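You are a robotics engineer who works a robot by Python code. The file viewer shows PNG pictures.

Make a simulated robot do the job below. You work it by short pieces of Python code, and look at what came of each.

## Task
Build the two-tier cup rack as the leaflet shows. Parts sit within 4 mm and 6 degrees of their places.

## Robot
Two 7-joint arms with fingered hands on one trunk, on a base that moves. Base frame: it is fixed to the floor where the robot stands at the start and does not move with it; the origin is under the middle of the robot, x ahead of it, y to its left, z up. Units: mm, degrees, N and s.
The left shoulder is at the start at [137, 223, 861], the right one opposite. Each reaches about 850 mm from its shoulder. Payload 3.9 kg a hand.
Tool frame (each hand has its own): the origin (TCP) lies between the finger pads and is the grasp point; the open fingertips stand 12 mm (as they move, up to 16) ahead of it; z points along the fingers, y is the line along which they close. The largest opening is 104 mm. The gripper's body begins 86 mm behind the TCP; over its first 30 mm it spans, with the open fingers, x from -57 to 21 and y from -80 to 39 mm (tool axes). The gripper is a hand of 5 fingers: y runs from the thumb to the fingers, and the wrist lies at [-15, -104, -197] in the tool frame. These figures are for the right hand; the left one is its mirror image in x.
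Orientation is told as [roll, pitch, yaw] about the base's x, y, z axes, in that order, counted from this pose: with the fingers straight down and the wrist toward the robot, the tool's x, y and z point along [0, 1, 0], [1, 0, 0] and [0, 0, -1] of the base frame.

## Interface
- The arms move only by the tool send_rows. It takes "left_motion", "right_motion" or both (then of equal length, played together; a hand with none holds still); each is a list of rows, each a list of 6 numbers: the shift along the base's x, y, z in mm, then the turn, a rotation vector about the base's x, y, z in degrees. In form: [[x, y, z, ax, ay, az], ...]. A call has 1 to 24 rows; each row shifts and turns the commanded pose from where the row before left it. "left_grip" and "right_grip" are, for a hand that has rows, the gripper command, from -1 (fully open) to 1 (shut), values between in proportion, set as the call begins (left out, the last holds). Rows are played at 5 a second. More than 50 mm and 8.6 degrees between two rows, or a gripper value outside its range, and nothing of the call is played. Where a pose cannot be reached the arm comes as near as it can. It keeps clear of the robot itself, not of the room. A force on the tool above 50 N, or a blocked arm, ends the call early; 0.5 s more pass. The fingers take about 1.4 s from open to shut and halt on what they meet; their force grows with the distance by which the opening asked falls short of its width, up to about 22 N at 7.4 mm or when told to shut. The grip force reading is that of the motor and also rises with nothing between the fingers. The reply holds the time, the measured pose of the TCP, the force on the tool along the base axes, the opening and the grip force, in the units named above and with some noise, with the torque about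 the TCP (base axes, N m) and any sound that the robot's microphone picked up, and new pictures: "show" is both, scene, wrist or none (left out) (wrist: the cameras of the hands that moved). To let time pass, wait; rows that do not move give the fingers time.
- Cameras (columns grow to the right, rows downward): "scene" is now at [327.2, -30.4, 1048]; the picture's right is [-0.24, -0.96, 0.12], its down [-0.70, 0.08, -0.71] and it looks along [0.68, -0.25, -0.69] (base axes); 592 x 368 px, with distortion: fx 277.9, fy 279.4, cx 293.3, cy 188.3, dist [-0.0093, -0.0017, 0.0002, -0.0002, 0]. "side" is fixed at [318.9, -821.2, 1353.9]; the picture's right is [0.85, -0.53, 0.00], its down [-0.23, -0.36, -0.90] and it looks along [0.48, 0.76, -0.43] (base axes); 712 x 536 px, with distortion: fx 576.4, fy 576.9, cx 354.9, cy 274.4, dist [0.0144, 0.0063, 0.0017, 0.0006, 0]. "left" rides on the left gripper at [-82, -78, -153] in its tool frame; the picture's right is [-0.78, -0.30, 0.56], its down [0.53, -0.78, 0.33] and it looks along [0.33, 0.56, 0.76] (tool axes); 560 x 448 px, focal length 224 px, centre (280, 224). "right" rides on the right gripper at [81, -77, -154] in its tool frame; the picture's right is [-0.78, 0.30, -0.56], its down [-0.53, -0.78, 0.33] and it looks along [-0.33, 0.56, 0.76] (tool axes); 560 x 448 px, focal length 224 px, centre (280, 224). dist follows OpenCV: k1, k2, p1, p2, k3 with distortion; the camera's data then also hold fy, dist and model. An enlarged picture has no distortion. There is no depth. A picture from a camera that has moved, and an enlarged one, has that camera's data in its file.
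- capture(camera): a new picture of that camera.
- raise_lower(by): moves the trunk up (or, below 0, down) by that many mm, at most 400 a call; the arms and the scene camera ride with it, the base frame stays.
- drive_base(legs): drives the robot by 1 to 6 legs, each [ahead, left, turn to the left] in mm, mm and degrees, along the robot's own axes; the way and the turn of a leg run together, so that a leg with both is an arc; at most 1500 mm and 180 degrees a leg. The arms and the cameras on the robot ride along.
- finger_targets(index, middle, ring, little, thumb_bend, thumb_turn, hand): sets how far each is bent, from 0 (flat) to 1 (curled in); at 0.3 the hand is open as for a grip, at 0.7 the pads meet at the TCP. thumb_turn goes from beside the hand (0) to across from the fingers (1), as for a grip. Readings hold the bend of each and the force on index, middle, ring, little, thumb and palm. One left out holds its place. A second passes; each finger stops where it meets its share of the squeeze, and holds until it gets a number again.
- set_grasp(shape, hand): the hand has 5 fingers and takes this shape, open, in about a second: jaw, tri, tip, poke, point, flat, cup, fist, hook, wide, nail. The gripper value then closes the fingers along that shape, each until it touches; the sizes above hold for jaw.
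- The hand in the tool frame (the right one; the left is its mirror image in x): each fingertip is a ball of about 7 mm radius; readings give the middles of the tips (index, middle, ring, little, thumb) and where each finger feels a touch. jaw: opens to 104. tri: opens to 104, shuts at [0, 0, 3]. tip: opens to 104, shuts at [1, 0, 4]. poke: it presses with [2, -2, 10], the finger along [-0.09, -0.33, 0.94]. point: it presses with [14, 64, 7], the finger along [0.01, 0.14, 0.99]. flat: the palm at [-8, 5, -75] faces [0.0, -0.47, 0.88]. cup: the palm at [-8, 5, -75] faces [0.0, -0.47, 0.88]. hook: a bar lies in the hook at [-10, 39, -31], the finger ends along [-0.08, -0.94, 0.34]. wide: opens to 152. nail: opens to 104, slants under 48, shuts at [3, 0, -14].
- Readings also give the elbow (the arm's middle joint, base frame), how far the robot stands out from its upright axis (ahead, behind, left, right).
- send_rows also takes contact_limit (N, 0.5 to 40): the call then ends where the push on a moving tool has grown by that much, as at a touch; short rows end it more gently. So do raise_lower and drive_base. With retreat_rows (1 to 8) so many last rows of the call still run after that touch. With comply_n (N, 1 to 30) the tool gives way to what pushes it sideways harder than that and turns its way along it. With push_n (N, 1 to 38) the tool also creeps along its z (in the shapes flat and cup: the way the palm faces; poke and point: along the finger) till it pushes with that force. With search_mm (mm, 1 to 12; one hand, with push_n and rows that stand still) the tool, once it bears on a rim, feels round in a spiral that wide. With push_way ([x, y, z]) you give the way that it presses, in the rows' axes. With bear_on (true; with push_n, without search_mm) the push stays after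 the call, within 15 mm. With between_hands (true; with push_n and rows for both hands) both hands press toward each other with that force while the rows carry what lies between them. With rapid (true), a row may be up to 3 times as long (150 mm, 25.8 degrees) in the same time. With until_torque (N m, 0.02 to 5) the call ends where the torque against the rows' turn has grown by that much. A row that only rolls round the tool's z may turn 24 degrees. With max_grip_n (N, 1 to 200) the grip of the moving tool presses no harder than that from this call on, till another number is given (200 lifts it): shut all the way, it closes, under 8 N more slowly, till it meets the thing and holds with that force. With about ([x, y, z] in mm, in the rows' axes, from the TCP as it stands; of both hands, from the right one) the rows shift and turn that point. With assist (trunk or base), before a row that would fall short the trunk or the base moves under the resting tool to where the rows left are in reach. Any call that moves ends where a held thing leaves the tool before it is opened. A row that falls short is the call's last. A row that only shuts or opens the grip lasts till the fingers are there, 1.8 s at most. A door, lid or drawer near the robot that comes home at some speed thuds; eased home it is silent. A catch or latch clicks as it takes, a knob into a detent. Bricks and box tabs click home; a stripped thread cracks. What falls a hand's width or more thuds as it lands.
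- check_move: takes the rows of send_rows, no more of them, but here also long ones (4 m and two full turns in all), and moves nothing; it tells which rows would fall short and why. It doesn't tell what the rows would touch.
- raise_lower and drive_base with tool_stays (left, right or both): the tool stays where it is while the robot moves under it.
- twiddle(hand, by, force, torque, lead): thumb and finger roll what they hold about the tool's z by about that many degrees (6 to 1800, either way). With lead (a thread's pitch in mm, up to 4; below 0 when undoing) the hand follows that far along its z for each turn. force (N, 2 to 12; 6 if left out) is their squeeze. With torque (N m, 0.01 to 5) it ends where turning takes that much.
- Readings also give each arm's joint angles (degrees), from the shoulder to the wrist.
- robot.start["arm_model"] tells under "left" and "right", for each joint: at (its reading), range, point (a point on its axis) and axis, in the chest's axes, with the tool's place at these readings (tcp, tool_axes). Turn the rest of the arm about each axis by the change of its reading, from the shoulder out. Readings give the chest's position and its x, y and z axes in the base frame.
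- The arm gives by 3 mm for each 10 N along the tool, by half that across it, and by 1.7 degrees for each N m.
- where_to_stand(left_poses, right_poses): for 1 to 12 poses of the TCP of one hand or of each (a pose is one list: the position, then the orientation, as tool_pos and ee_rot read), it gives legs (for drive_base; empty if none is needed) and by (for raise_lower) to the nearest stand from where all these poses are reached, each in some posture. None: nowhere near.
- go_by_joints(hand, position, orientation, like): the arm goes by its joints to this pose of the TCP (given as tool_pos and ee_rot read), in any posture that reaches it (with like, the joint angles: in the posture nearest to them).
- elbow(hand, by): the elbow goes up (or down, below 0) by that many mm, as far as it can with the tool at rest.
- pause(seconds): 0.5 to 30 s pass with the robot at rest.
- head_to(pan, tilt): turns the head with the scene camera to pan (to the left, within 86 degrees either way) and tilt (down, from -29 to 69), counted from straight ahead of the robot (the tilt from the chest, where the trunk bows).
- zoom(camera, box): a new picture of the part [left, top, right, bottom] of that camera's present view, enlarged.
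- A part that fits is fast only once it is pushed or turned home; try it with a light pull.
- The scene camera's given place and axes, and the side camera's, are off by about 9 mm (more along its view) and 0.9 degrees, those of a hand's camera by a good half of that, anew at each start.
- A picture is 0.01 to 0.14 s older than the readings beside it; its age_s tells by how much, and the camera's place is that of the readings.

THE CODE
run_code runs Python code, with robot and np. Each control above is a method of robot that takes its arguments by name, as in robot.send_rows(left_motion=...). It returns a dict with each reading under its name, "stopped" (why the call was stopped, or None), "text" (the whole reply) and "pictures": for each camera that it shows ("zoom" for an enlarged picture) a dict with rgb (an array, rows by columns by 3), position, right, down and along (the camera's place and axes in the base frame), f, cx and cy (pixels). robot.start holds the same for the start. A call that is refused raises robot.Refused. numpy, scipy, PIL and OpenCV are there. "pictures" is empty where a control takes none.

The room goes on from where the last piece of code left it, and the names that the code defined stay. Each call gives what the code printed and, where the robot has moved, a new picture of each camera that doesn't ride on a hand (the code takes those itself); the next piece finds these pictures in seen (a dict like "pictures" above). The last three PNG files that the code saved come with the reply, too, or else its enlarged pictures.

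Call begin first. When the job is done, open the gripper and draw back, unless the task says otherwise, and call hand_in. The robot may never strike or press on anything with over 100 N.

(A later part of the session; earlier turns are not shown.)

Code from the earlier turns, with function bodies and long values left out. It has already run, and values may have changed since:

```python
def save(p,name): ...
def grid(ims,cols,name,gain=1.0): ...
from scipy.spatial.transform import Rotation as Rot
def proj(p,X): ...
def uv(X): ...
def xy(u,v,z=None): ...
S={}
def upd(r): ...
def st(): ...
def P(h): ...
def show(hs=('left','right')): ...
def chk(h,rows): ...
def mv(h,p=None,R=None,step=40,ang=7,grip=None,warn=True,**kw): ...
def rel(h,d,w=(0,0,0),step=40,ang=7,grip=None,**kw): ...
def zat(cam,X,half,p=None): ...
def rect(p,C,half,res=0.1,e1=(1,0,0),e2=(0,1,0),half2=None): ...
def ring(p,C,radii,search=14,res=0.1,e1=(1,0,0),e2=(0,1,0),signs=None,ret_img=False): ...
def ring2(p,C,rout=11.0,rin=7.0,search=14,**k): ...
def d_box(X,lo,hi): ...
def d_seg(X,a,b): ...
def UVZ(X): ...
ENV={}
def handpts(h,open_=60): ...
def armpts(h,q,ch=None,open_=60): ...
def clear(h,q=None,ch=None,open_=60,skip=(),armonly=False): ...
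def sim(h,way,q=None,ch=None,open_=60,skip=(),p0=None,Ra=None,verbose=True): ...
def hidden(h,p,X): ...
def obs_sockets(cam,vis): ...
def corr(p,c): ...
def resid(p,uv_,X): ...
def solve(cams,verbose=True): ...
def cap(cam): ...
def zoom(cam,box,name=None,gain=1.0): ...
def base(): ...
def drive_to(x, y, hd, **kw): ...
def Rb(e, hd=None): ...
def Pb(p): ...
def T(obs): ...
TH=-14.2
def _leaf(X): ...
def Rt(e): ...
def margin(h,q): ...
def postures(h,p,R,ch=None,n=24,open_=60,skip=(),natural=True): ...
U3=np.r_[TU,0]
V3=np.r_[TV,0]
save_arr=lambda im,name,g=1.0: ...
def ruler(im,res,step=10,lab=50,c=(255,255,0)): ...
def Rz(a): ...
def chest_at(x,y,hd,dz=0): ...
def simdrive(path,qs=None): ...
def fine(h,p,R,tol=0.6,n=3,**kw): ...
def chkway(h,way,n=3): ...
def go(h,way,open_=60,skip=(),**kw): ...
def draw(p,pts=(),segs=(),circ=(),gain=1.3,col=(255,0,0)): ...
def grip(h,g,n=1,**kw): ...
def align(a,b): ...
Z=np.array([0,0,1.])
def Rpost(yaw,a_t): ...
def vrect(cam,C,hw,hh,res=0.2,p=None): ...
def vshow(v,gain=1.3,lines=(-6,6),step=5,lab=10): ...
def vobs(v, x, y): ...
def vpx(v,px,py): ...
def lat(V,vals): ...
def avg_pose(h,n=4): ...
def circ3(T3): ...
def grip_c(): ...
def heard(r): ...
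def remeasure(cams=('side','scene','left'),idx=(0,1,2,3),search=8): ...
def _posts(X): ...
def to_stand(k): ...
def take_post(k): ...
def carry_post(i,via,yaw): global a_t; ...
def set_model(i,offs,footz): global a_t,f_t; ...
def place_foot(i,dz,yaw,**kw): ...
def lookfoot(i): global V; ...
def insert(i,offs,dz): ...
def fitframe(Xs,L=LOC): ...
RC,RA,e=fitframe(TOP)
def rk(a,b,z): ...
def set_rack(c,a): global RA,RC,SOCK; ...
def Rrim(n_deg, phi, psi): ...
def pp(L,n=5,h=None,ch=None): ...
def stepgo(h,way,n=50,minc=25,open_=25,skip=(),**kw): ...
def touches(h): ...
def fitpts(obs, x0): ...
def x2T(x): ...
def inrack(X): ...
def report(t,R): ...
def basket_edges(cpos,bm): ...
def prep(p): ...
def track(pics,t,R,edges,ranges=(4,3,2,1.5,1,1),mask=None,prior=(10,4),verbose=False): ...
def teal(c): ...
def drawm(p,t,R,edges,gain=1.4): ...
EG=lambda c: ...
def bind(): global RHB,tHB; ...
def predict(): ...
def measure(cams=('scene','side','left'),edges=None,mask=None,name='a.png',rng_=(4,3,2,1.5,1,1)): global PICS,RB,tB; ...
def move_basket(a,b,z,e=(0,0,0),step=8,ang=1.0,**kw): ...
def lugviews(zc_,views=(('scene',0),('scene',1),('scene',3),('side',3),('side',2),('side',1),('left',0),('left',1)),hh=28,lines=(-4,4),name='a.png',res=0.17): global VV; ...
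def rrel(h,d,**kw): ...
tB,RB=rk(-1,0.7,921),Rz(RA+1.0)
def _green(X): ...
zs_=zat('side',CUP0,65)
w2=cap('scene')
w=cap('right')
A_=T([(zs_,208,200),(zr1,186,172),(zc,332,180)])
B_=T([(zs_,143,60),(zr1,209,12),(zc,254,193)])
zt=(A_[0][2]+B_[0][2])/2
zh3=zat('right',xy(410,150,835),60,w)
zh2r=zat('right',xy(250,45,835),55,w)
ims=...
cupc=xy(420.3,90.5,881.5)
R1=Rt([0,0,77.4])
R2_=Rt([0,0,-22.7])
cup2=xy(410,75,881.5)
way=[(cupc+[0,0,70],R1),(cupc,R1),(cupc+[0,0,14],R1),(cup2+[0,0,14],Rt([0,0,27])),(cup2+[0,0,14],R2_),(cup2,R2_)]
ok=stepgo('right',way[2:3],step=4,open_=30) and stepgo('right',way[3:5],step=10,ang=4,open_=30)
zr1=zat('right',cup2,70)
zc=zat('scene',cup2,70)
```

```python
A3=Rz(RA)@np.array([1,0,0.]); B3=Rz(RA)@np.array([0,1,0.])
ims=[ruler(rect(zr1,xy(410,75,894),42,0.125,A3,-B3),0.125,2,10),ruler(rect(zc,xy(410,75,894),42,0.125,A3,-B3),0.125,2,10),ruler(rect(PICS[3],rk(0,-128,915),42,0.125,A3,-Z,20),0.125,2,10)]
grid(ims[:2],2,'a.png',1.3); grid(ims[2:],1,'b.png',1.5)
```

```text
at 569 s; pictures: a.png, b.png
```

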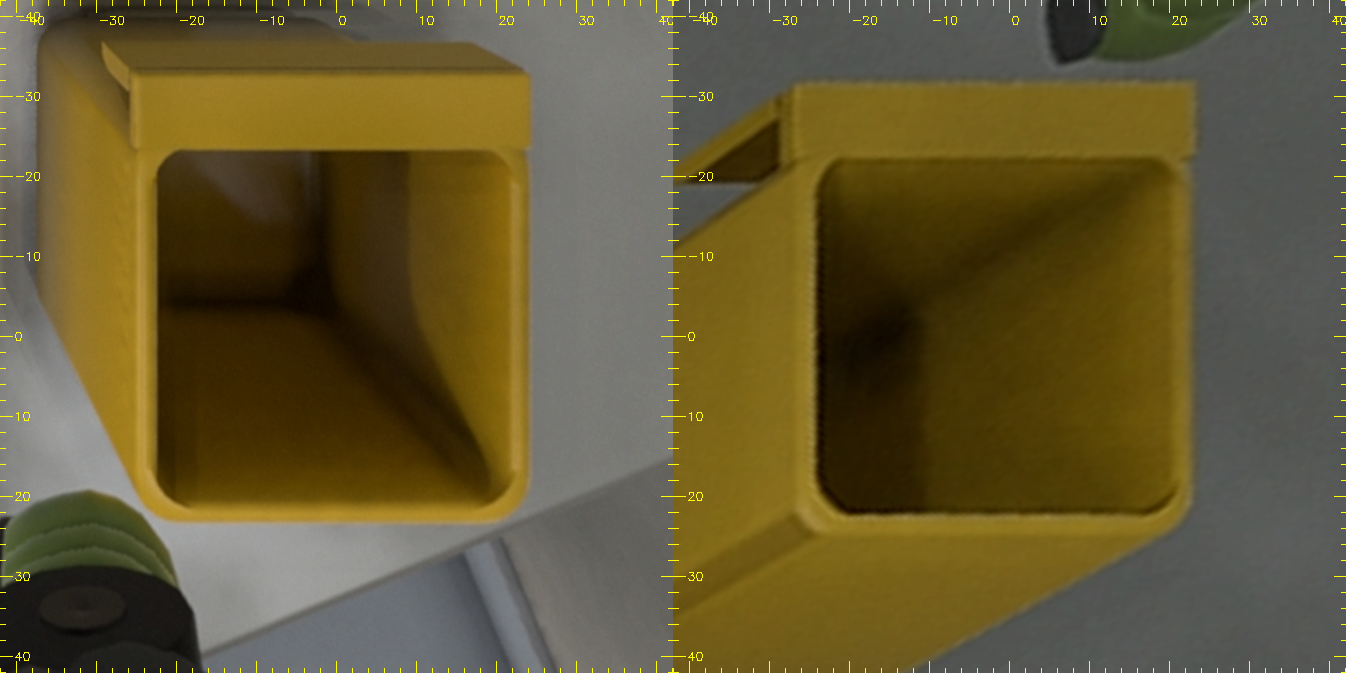

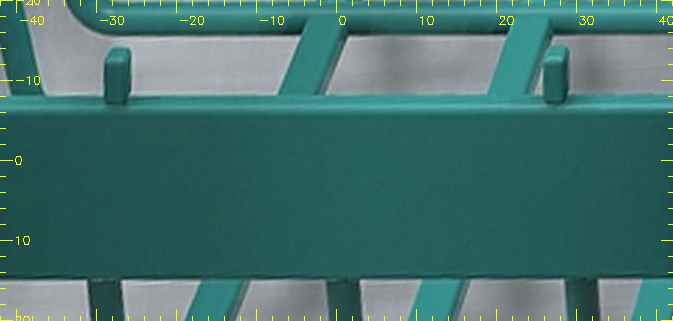

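```python
tC=xy(410,75,894)-1.2*A3+27.3*B3; RCu=Rz(RA)
RK=Rrim(RA+90,0,6); PK=tC+RCu@np.array([-5.5,-22.9,-9.5])-3.5*RK[:,2]
way=[(P('right')+[0,0,20],Rt([0,0,20])),(PK+[0,0,75],RK),(PK,RK)]
sim('right',way,open_=48); chkway('right',way)
grip('right',-0.6)
stepgo('right',way[:2],n=80,open_=48); fine('right',*way[1],tol=1.2,n=1)
stepgo('right',way[2:],n=80,open_=48,step=12,contact_limit=3); fine('right',PK,RK,tol=1.0,n=1); print(P('right')-PK)
grip('right',-0.25,max_grip_n=12); grip('right',1.0,n=3,max_grip_n=12); st(); show(['right']); print(touches('right'))
def cup_edges(c):
    pts=[];tan=[]
    def line(a,b,n=8):
        a=np.array(a,float);b=np.array(b,float)
        for t in np.linspace(0.1,0.9,n): pts.append(a+(b-a)*t); tan.append((b-a)/np.linalg.norm(b-a))
    line([-25,5.4,0],[25,5.4,0],12); line([-19,-4.5,0],[19,-4.5,0],10); line([-19,-48.9,0],[19,-48.9,0]); line([-19,-51.1,0],[19,-51.1,0])
    for s in(-1,1):
        line([s*25,5.4,0],[s*25,-4,0],3); line([s*22.3,-8,0],[s*22.3,-45,0]); 
        if c[0]*s<24: line([s*24.5,-6,0],[s*24.5,-46,0])
        else: line([s*24.5,-8,-72],[s*24.5,-45,-72]); line([s*25,5.4,-2],[s*25,5.4,-18],5)
    if c[1]<-51: line([-19,-51.1,-72],[19,-51.1,-72])
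    d=c[:2]-[0,-26.7]; d/=np.linalg.norm(d)
    for s in(-1,1):
        n=s*np.array([-d[1],d[0]]); q=np.array([0,-26.7])+np.sign(n)*19.5+5*n
        line([*q,-22],[*q,-68],10)
    return np.array(pts),np.array(tan)
def yellow(c): return ((c[...,0]>1.7*c[...,2]+4)&(c[...,1]>1.3*c[...,2]+2)&(c[...,0]>1.05*c[...,1])).astype(np.float32)
def meas(cams,edges,mask,center,half,name='a.png',ranges=(4,3,2,1.5,1,1),prior=(5,3)):
    global tB,RB,PICS
    t,R=predict(); PICS=[zat(c,t+R@np.array(center,float),half) for c in cams]
    tB,RB=track(PICS,t,R,edges,ranges=ranges,mask=mask,prior=prior,verbose=True)
    print('in rack',inrack(tB),Rot.from_matrix(Rz(-RA)@RB).as_euler('xyz',degrees=True),' moved in hand',(tB-t).round(1),np.degrees(Rot.from_matrix(RB@R.T).as_rotvec()).round(1)); bind()
    if name: grid([drawm(p,tB,RB,edges,1.3) for p in PICS],min(len(PICS),2),name)
tB,RB=tC,RCu; bind()
rel('right',[0,0,30],step=6); st()
meas(('right','scene'),cup_edges,yellow,(0,-25,-30),65)
```

```text
sim right err 0.0 q [ 70.  69. -96.  74.  90. -27. -10.] {'table': (54, 23), 'wall': (89, 26), 'posts': (95, 10)}
check: every row is in reach
 at [409.  76. 984.] elbow [ 205. -246. 1246.] q [ 80.  73. -92.  90.  53. -58.  65.] {}
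 at [405.  84. 963.] elbow [ 203. -257. 1244.] q [ 76.  74. -92.  81.  86. -37.  -7.] {}
 at [407.  83. 888.] elbow [ 204. -236. 1216.] q [ 67.  69. -92.  74.  88. -27. -10.] {'table': (54, 23)}
[-2.26  1.81  0.82]
right [ 788.6 -409.2  888.6] [-5.7, 0.0, 52.9] F [-0.2, -0.5, 0.2] M [-0.03, 0.03, 0.02] w 51.3 gf 11.7 ff [5.9, 6.1, 0.0, 0.0, 12.0, 0.0] q [67.0, 69.6, -92.5, 74.5, 87.7, -27.2, -8.3]
[[405.7, 111.8, 883.2], [421.1, 105.3, 885.6], None, None, [391.2, 56.0, 886.2]]
edge fit: n 155 median 0.16
in rack [ 308.1  -103.32  918.51] [-0.41  1.29 -1.26]  moved in hand [ 5.9  0.  -6.2] [ 0.5  1.3 -1.3]
at 589 s; pictures: scene, side, a.png
```

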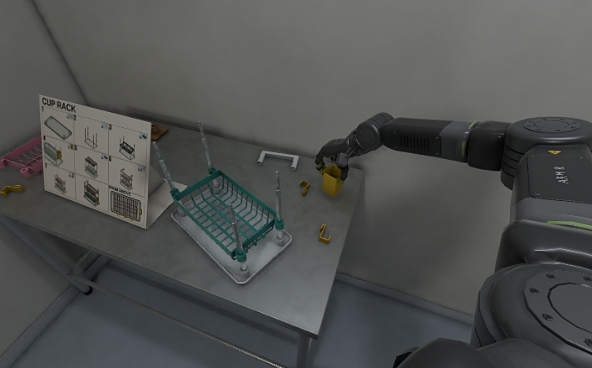

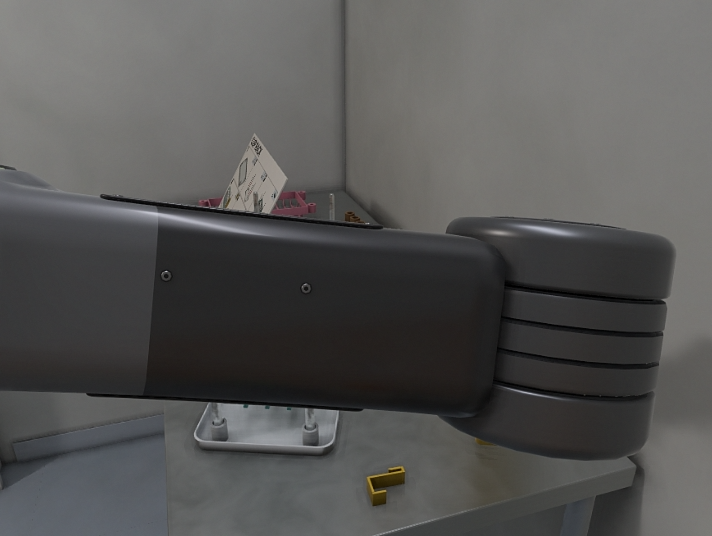

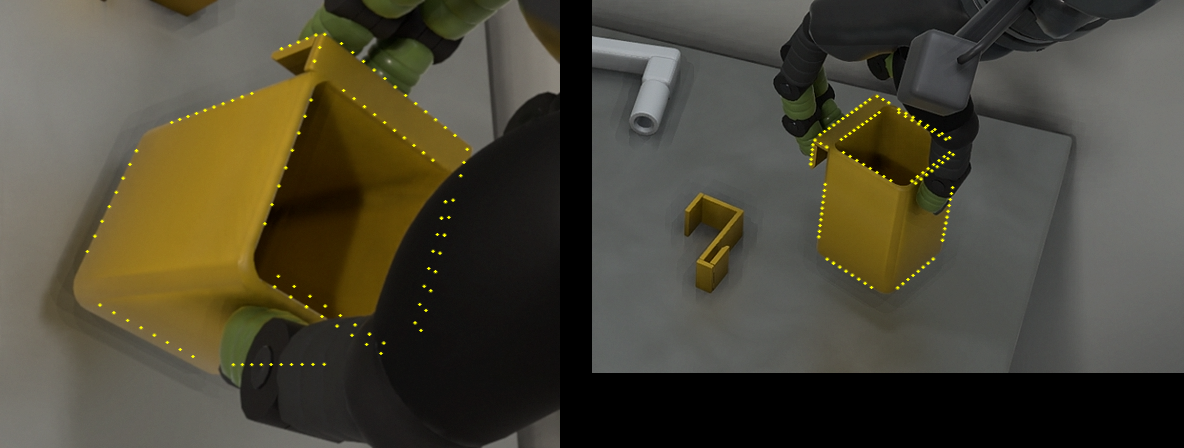

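```python
tHB=RK.T@(tC-PK); RHB=RK.T@RCu
def hand_for(t,R): 
    Rh=R@RHB.T; return t-Rh@tHB,Rh
wayc=[hand_for(rk(300,-110,975),RCu),hand_for(rk(150,-230,975),RCu),hand_for(rk(0,-200,965),RCu),hand_for(rk(0,-127,952),RCu),hand_for(rk(0,-127,924),RCu)]
sim('right',wayc,open_=34); chkway('right',wayc)
for sx in [(-420,60,TH+45),(-400,150,TH+30)]:
    ch=chest_at(*xy(*sx[:2]),sx[2]); print(sx)
    pp(postures('right',*wayc[-1],ch,n=16,open_=34),4,'right',ch)
    pp(postures('left',rk(-60,60,1170),Rb([0,0,-40],RA),ch,n=16,open_=28),2,'left',ch)
```

```text
sim right err 0.0 q [ 68.  58. -94. 120.  30. -62.  65.] {'table': (84, 23), 'wall': (108, 26), 'posts': (11, 22), 'green': (-15, 23), 'sidecam': (59, 4)}
check: every row is in reach
(-420, 60, 30.8)
   [ 23. -11.  31. 108.   5. -95. -54.] margin 12 clear 33 posts ('elbow', [-194.0, 49.0, 978.0])
   [ 30.  59. -43. 108.  47. -56.  16.] margin 36 clear 33 posts ('elbow', [9.0, -210.0, 1122.0])
   [ 13.  29.  -3. 108.  35. -79. -12.] margin 36 clear 33 posts ('elbow', [-84.0, -143.0, 996.0])
   [ 14.  13.  10. 108.  25. -88. -27.] margin 27 clear 33 posts ('elbow', [-133.0, -77.0, 966.0])
   none
(-400, 150, 15.8)
   [ 26.  48. -34. 107.  50. -63.  -3.] margin 37 clear 33 posts ('elbow', [-63.0, -181.0, 1072.0])
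   [ 42.  57. -57. 107.  54. -52.   8.] margin 37 clear 33 posts ('elbow', [-30.0, -198.0, 1134.0])
   [ 16.  25.  -7. 107.  38. -82. -23.] margin 33 clear 33 posts ('elbow', [-127.0, -102.0, 987.0])
   [ 58.  61. -79. 107.  55. -44.  15.] margin 37 clear 33 posts ('elbow', [-11.0, -198.0, 1179.0])
   none
at 589 s; pictures: scene, side
```

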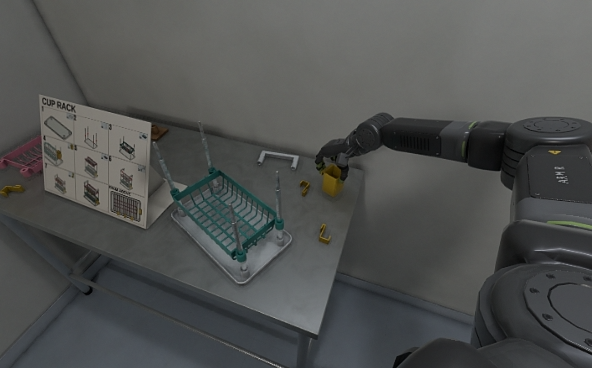

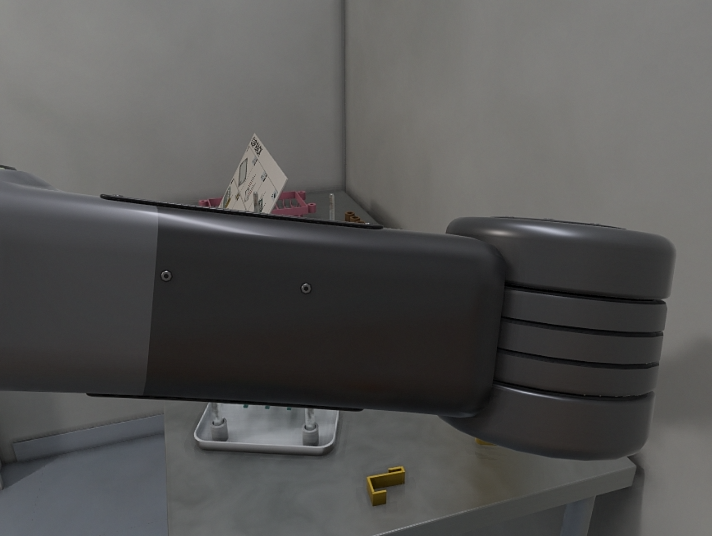

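```python
stepgo('right',[hand_for(rk(300,-130,1000),RCu),hand_for(rk(120,-330,1180),RCu)],n=120,step=20,open_=34)
standK=(*rk(-545,-120,0)[:2],RA)
print(uv(standK[:2]))
if simdrive([(*xy(-400,100),TH+55),(*xy(-400,100),RA),standK])>60:
    drive_to(*xy(-400,100),base()[2]); drive_to(*standK)
show(); print(inrack(P('right')),touches('right'))
wayc=[hand_for(rk(0,-260,1100),RCu),hand_for(rk(0,-200,965),RCu),hand_for(rk(0,-140,955),RCu)]
sim('right',wayc,open_=34); chkway('right',wayc)
r=upd(robot.head_to(pan=0,tilt=45))
```

```text
at [394.  62. 994.] elbow [ 192. -286. 1249.] q [ 75.  80. -86.  87.  85. -42.  -5.] {}
HALT predicted {'table': (236, 23), 'wall': (218, 26), 'wallL': (1270, 23), 'leaflet': (479, 19), 'stand': (803, 23), 'posts': (139, 23), 'green': (202, 23), 'counter': (490, 4), 'sidecam': (1, 4)} 3.7328042006823834e-05
[-366.5   415.33]
drive clearance {('left', 'posts'): (110, 27), ('right', 'posts'): (21, 28), ('right', 'green'): (122, 23), ('right', 'sidecam'): (56, 4)}
left [ 271.1  120.1 1230.6] [-0.1, -19.9, 40.2] F [-0.1, -0.3, 0.2] M [0.0, 0.01, 0.0] w 43.3 gf 0.1 ff [0.0, 0.1, 0.0, 0.1, 0.1, 0.1] q [88.3, 64.1, -63.4, 129.1, 54.6, -83.0, 61.1]
right [ 687.9 -444.2 1053.7] [-6.2, 0.1, 53.3] F [-0.1, 0.1, -0.2] M [0.02, -0.01, -0.02] w 51.3 gf 12.2 ff [5.8, 6.2, 0.1, 0.0, 12.1, 0.1] q [78.1, 92.8, -81.6, 110.7, 78.9, -50.4, 7.0]
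[ 233.11 -218.5  1053.7 ] [[316.2, 54.8, 1048.5], [332.1, 47.0, 1050.7], None, None, [303.0, -2.2, 1051.0]]
sim right err 0.169 q [ 60.  60. -81. 125.  33. -68.  59.] {'table': (115, 23), 'posts': (11, 22), 'green': (15, 23), 'sidecam': (48, 4)}
check: right hand would fall short: row 3, 4, 5 (row 3: joint 4 at its end (1 is at the shoulder); short by 65.0 mm and 0.0 degrees; another posture of the arm reaches the last pose; with assist the robot looks for a place from which the rows are in reach)
at 594 s; pictures: scene, side
```

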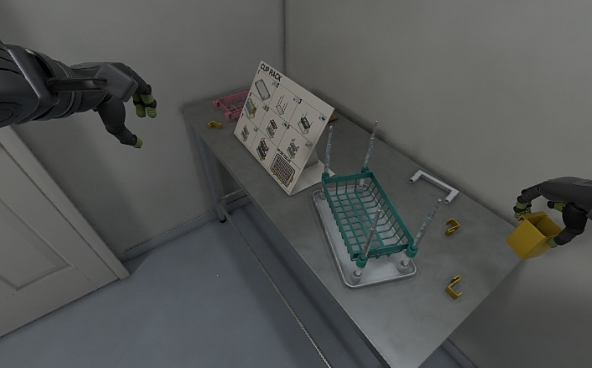

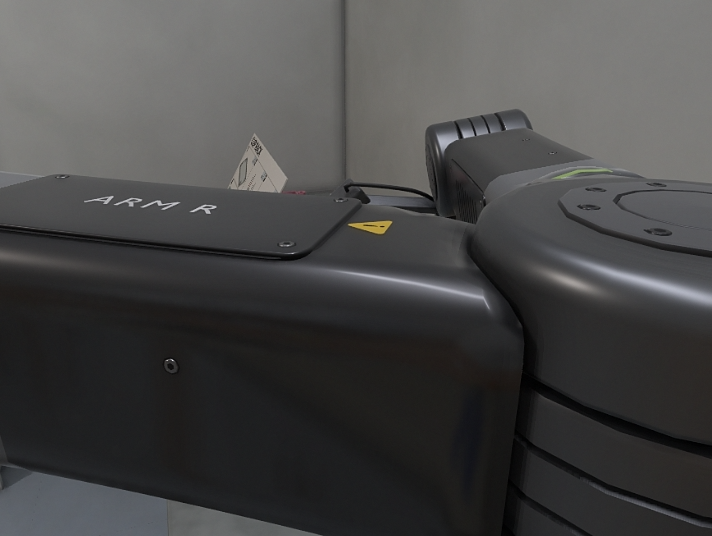

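```python
ENV.pop('sidecam')
print(proj(w2,[318.9,-821.2,1353.9]))
stepgo('right',[hand_for(rk(180,-280,1150),RCu)],n=120,step=20,open_=34)
if simdrive([(*xy(-380,-40),TH+55),(*xy(-380,-40),RA),standK])>60:
    drive_to(*xy(-380,-40),base()[2]); drive_to(*standK)
show(); print(inrack(P('right')),touches('right'))
wayc=[hand_for(rk(0,-280,1100),RCu),hand_for(rk(0,-200,965),RCu),hand_for(rk(0,-140,955),RCu)]
sim('right',wayc,open_=34); chkway('right',wayc)
r=upd(robot.head_to(pan=0,tilt=45))
```

```text
[[113.26 111.93]]
 at [ 226.  -29. 1143.] elbow [ 107. -411. 1280.] q [ 84. 107. -68. 130.  89. -66.  12.] {}
drive clearance {('left', 'posts'): (111, 27), ('right', 'posts'): (125, 23)}
base [  -2.4 -331.2   40.4] uv [-383.45  -35.34] out [510.0, 313.0, 582.0, 609.0]
base [110.4  97.7 -34.9] uv [-379.31  408.12] out [510.0, 313.0, 581.0, 610.0]
left [ 623.8   36.4 1230.3] [0.0, -20.0, -35.0] F [0.8, 0.0, -0.2] M [-0.02, -0.03, 0.01] w 43.3 gf 0.1 ff [0.0, 0.0, 0.1, 0.1, 0.0, 0.0] q [89.0, 63.8, -63.1, 128.8, 55.3, -83.6, 60.7]
right [ 130.  -423.7 1143.9] [-5.8, -0.1, -22.3] F [-0.7, -0.3, -0.5] M [0.0, 0.02, 0.02] w 50.9 gf 11.7 ff [5.7, 5.9, 0.0, 0.1, 11.6, 0.2] q [83.9, 106.4, -67.8, 129.4, 88.9, -66.2, 11.7]
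[-225.47 -536.9  1143.9 ] [[-203.1, -87.6, 1139.6], [-206.4, -105.6, 1141.3], None, None, [-261.2, -88.5, 1140.9]]
sim right err 0.0 q [ 71.  24. -78.  66. 100. -59. -58.] {'table': (115, 23), 'posts': (11, 22), 'green': (15, 23)}
check: every row is in reach
at 606 s; pictures: scene, side
```

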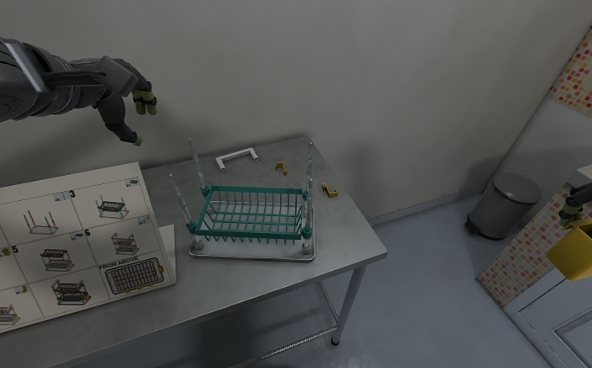

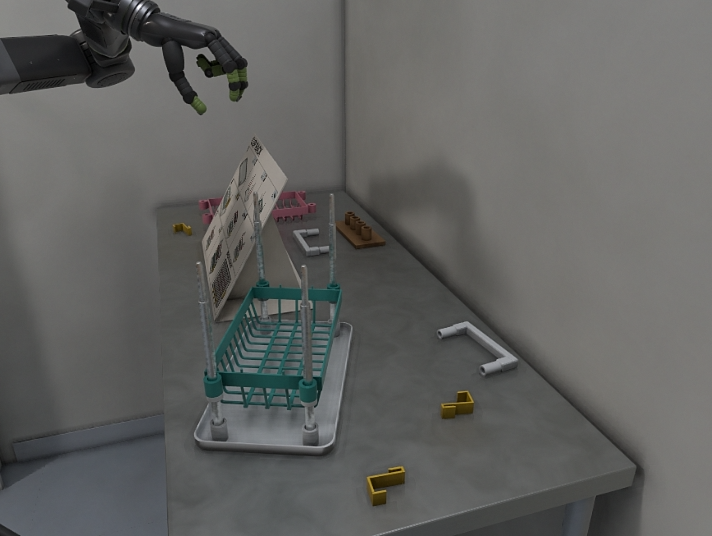

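```python
stepgo('right',wayc[:1]+[hand_for(rk(0,-180,960),RCu)],n=150,step=20,ang=5,open_=34)
pl,Rl=rk(-170,130,1030),Rb([0,-25,-50],RA)
sim('left',[(pl,Rl)],open_=28)
if chkway('left',[(pl,Rl)]): stepgo('left',[(pl,Rl)],n=120,open_=28)
upd(robot.pause(seconds=1))
meas(('right','scene','side','left'),cup_edges,yellow,(0,-25,-30),70)
```

```text
at [  60.   39. 1091.] elbow [-286.  -80. 1231.] q [ 81.  42. -70.  74. 108. -77. -61.] {}
HALT predicted {'table': (120, 23), 'wall': (412, 26), 'wallL': (1048, 0), 'leaflet': (362, 23), 'stand': (760, 26), 'posts': (23, 26), 'green': (40, 23), 'counter': (740, 4)} 5.677880784448931e-05
sim left err 0.0 q [ 59.  86. -78. 120. 124. -20. -51.] {'leaflet': (92, 26), 'posts': (40, 25)}
check: every row is in reach
 at [  73.  500. 1030.] elbow [-141.  907. 1247.] q [ 57.  86. -75. 121. 122. -20. -50.] {'posts': (52, 26)}
edge fit: n 286 median 0.22
in rack [   4.94 -230.67 1032.11] [-0.02  0.28 -0.57]  moved in hand [ 2.5 -1.5  0.3] [ 0.2  0.1 -0.5]
at 621 s; pictures: scene, side, a.png
```

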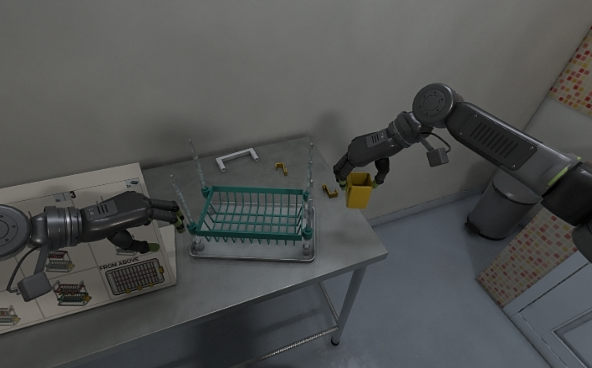

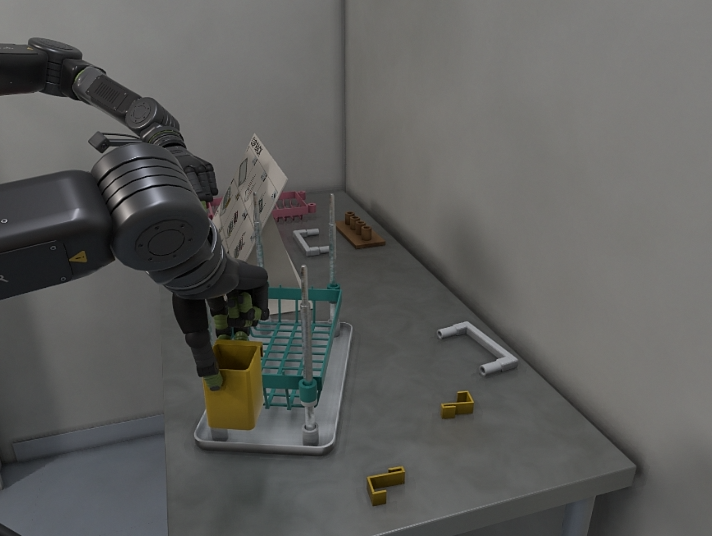

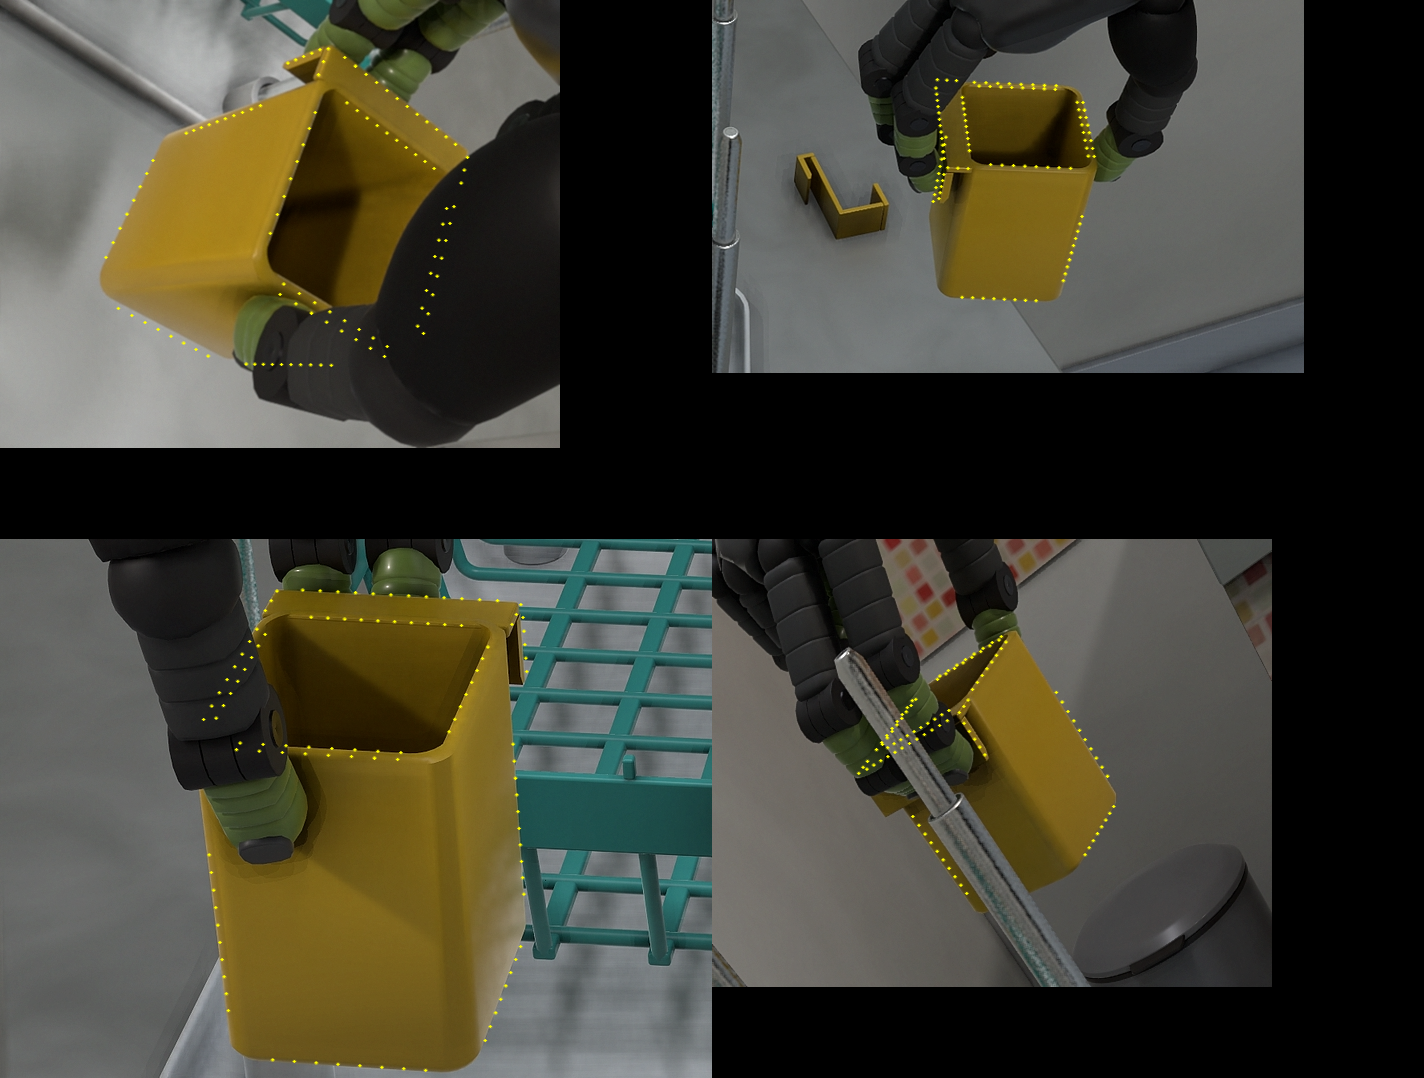

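```python
move_basket(0,-190,960,step=12,ang=2)
move_basket(0,-140,952,step=5,contact_limit=1.5); show(['right'])
meas(('right','scene','side','left'),cup_edges,yellow,(0,-15,-25),65)
```

```text
right [ 527.1 -254.9  944.3] [-6.2, 0.1, 53.8] F [0.4, -0.1, -0.4] M [0.0, -0.01, 0.0] w 50.9 gf 12.1 ff [5.6, 6.0, 0.1, 0.0, 11.5, 0.1] q [70.2, 25.5, -77.4, 68.9, 98.1, -58.9, -56.8]
edge fit: n 217 median 0.18
in rack [  -0.23 -140.36  950.88] [-0.27 -0.18 -0.15]  moved in hand [ 0.3 -0.3  0.2] [-0.3  0.  -0.3]
at 627 s; pictures: scene, side, a.png
```

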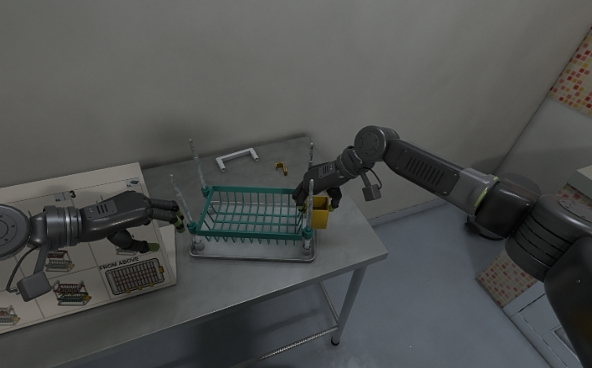

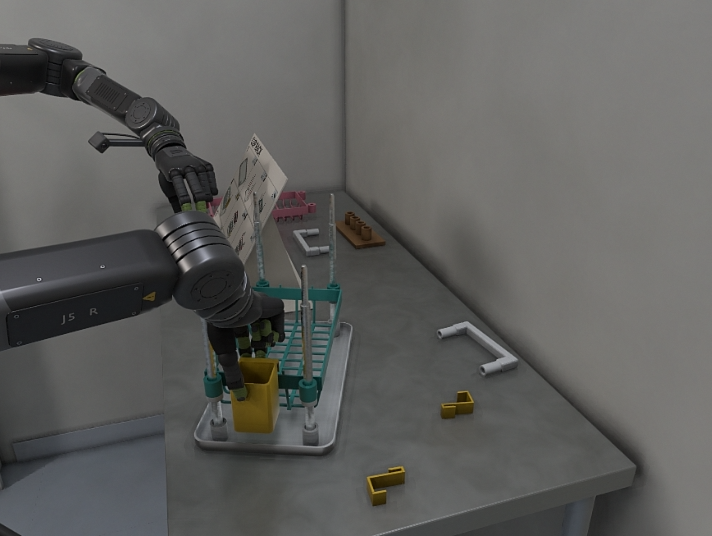

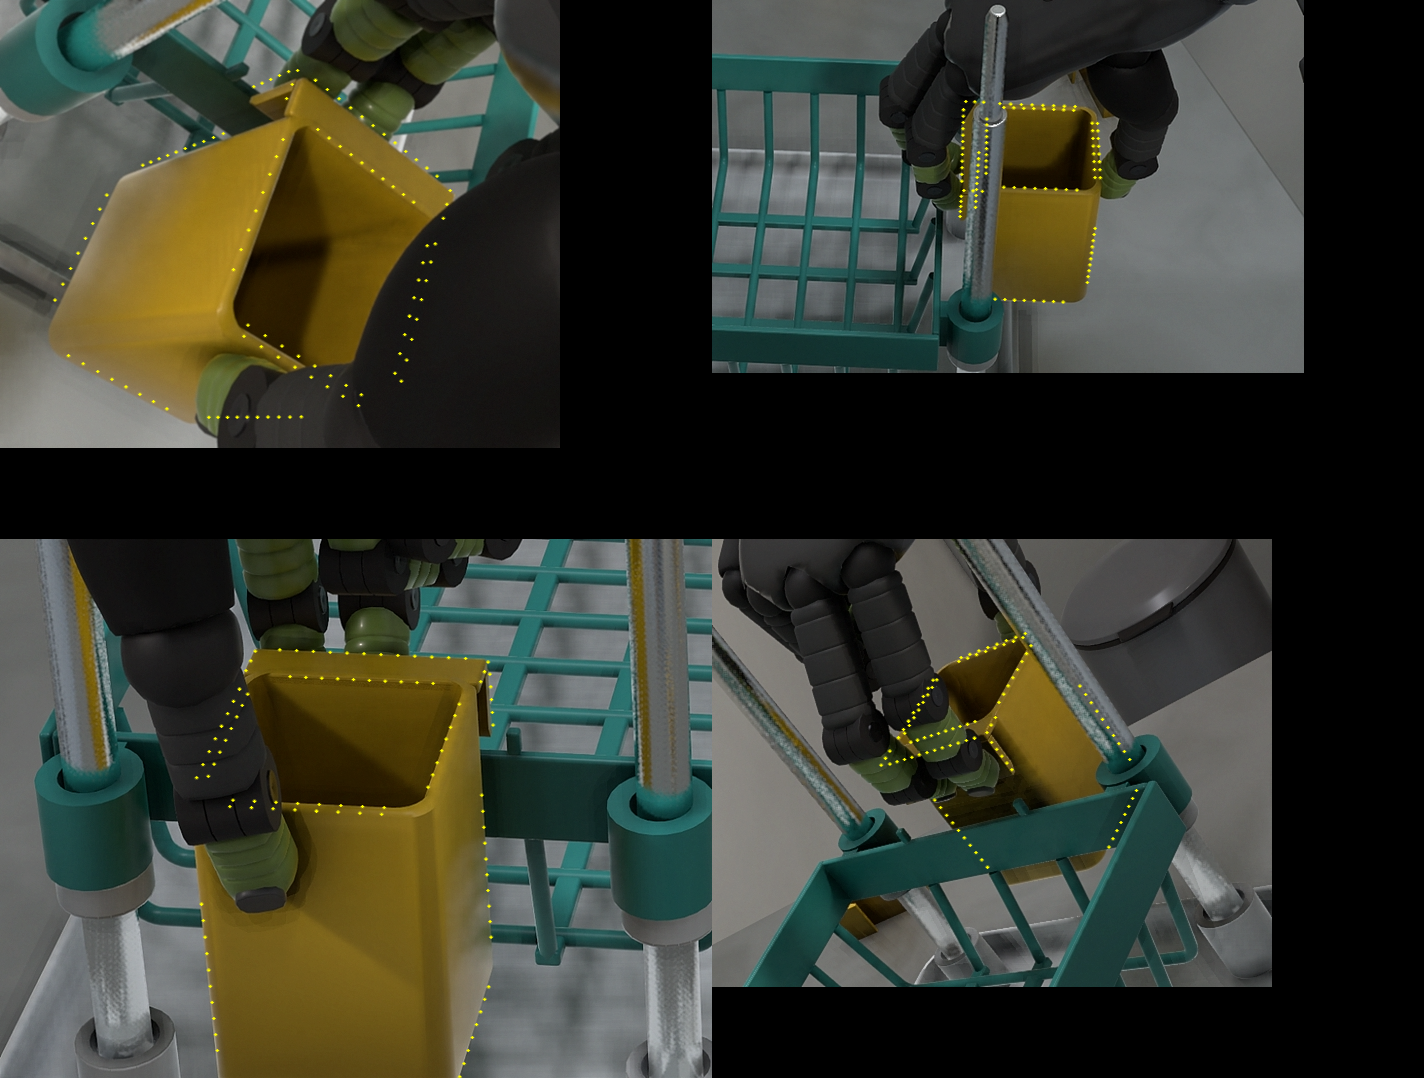

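```python
move_basket(0,-127.0,949,step=2.5,contact_limit=1.5); show(['right'])
meas(('right','scene','side','left'),cup_edges,yellow,(0,-15,-25),65,name=None)
def closeups(items,name='a.png',gain=1.5):
    global CU
    CU=[zat(c,X,h) for c,X,h in items]; grid([z['rgb'] for z in CU],2,name,gain)
closeups([('right',rk(-26,-127,932),20),('side',rk(26,-127,932),20),('scene',rk(-26,-127,932),20),('left',rk(-10,-127,932),20)])
```

```text
right [ 535.9 -243.1  943.1] [-6.2, -0.2, 53.6] F [0.2, -0.1, 0.0] M [-0.03, 0.01, -0.02] w 50.9 gf 12.2 ff [5.5, 5.7, 0.0, 0.1, 11.7, 0.0] q [70.0, 23.8, -77.3, 68.0, 97.5, -58.3, -56.1]
edge fit: n 248 median 0.21
in rack [  -0.6  -126.94  948.63] [-0.07 -0.14 -0.14]  moved in hand [-1.1 -0.7 -1.2] [-0.1  0.1  0.2]
at 630 s; pictures: scene, side, a.png
```

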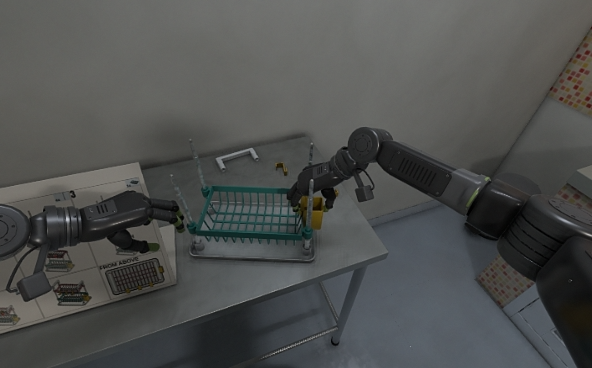

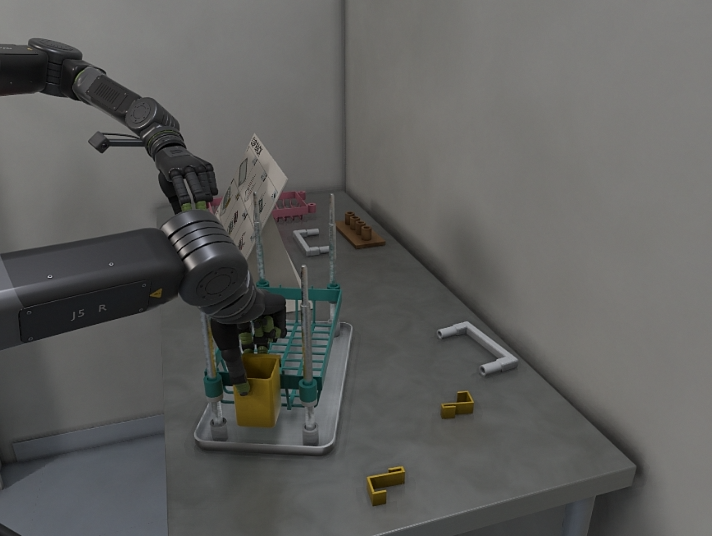

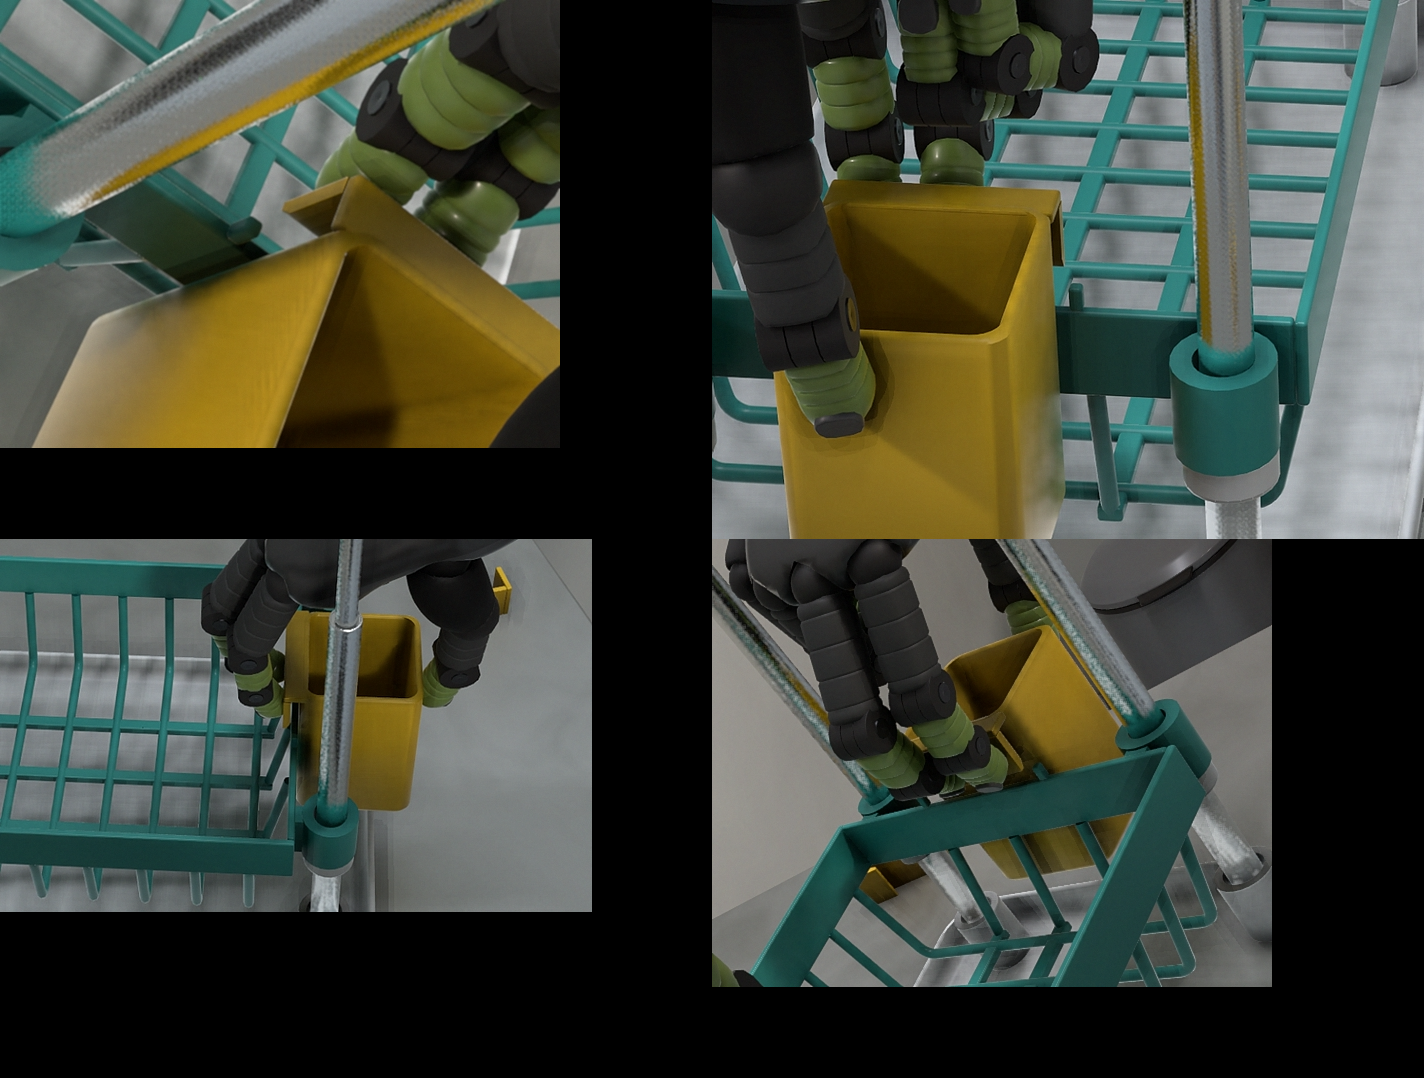

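```python
r=rrel('right',[0.6,0.1,-16],step=1.5,contact_limit=1.5); upd(robot.pause(seconds=1)); show(['right'])
meas(('right','scene','side','left'),cup_edges,yellow,(0,-15,-25),65,name=None)
closeups([('right',rk(-26,-127,925),20),('side',rk(26,-127,925),20),('scene',rk(-26,-127,925),20),('left',rk(-10,-127,925),20)])
```

```text
right [ 536.2 -243.3  927. ] [-6.2, -0.3, 53.6] F [-0.2, -1.1, -0.7] M [0.02, 0.0, -0.03] w 50.9 gf 11.8 ff [5.5, 5.8, 0.0, 0.0, 11.6, 0.0] q [68.4, 23.1, -77.3, 66.3, 97.2, -57.3, -57.8]
edge fit: n 223 median 0.16
in rack [  -0.47 -126.04  932.19] [ 0.03 -0.47  0.06]  moved in hand [ 0.4  0.8 -0.4] [-0.2 -0.3  0.2]
at 633 s; pictures: scene, side, a.png
```

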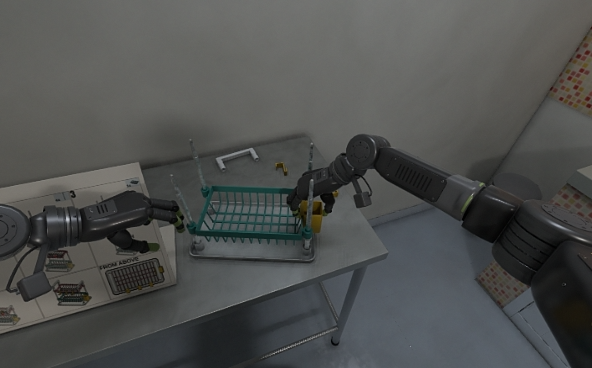

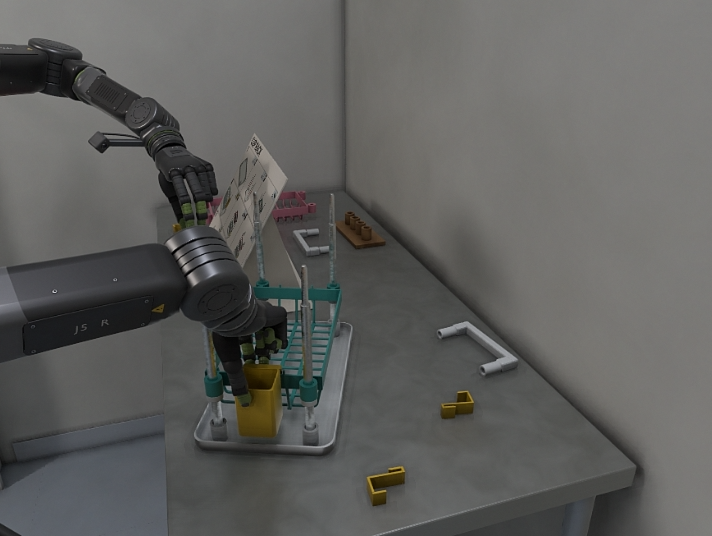

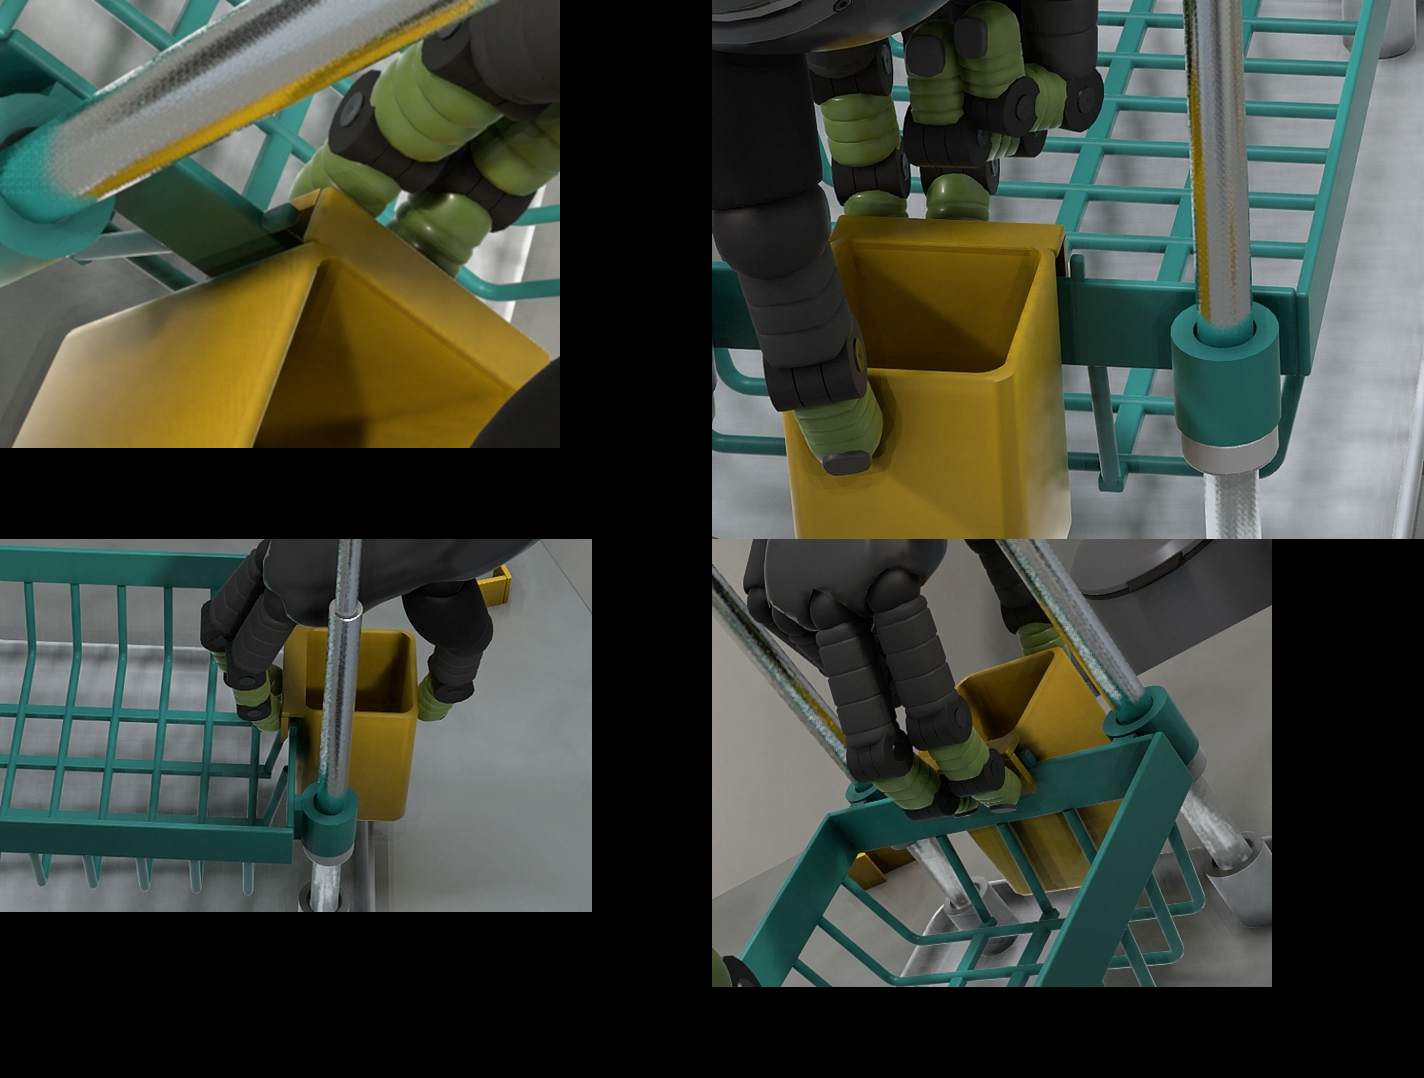

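```python
r=rrel('right',[0.3,-0.2,-12],step=1.0,contact_limit=2.5); print(heard(r)); upd(robot.pause(seconds=1)); show(['right'])
meas(('right','scene','side','left'),cup_edges,yellow,(0,-15,-25),65,name=None)
closeups([('right',rk(-26,-127,925),20),('side',rk(26,-127,925),20)])
```

```text
STOPPED: stopped in row 13 (right hand): the force on the tool changed by as much as was asked; the commanded pose now lies on the row's line, as far along as the tool got
[]
right [ 535.2 -243.9  918.5] [-6.2, -0.3, 53.6] F [0.7, 1.0, 0.3] M [0.0, 0.02, -0.01] w 50.8 gf 12.0 ff [5.6, 6.1, 0.1, 0.0, 11.7, 0.1] q [67.5, 22.7, -77.0, 65.3, 97.1, -56.9, -58.8]
edge fit: n 223 median 0.12
in rack [  -0.14 -126.27  924.13] [ 0.39 -0.75  0.13]  moved in hand [1.1 0.2 0.4] [ 0.1 -0.4  0.1]
at 638 s; pictures: scene, side, a.png
```

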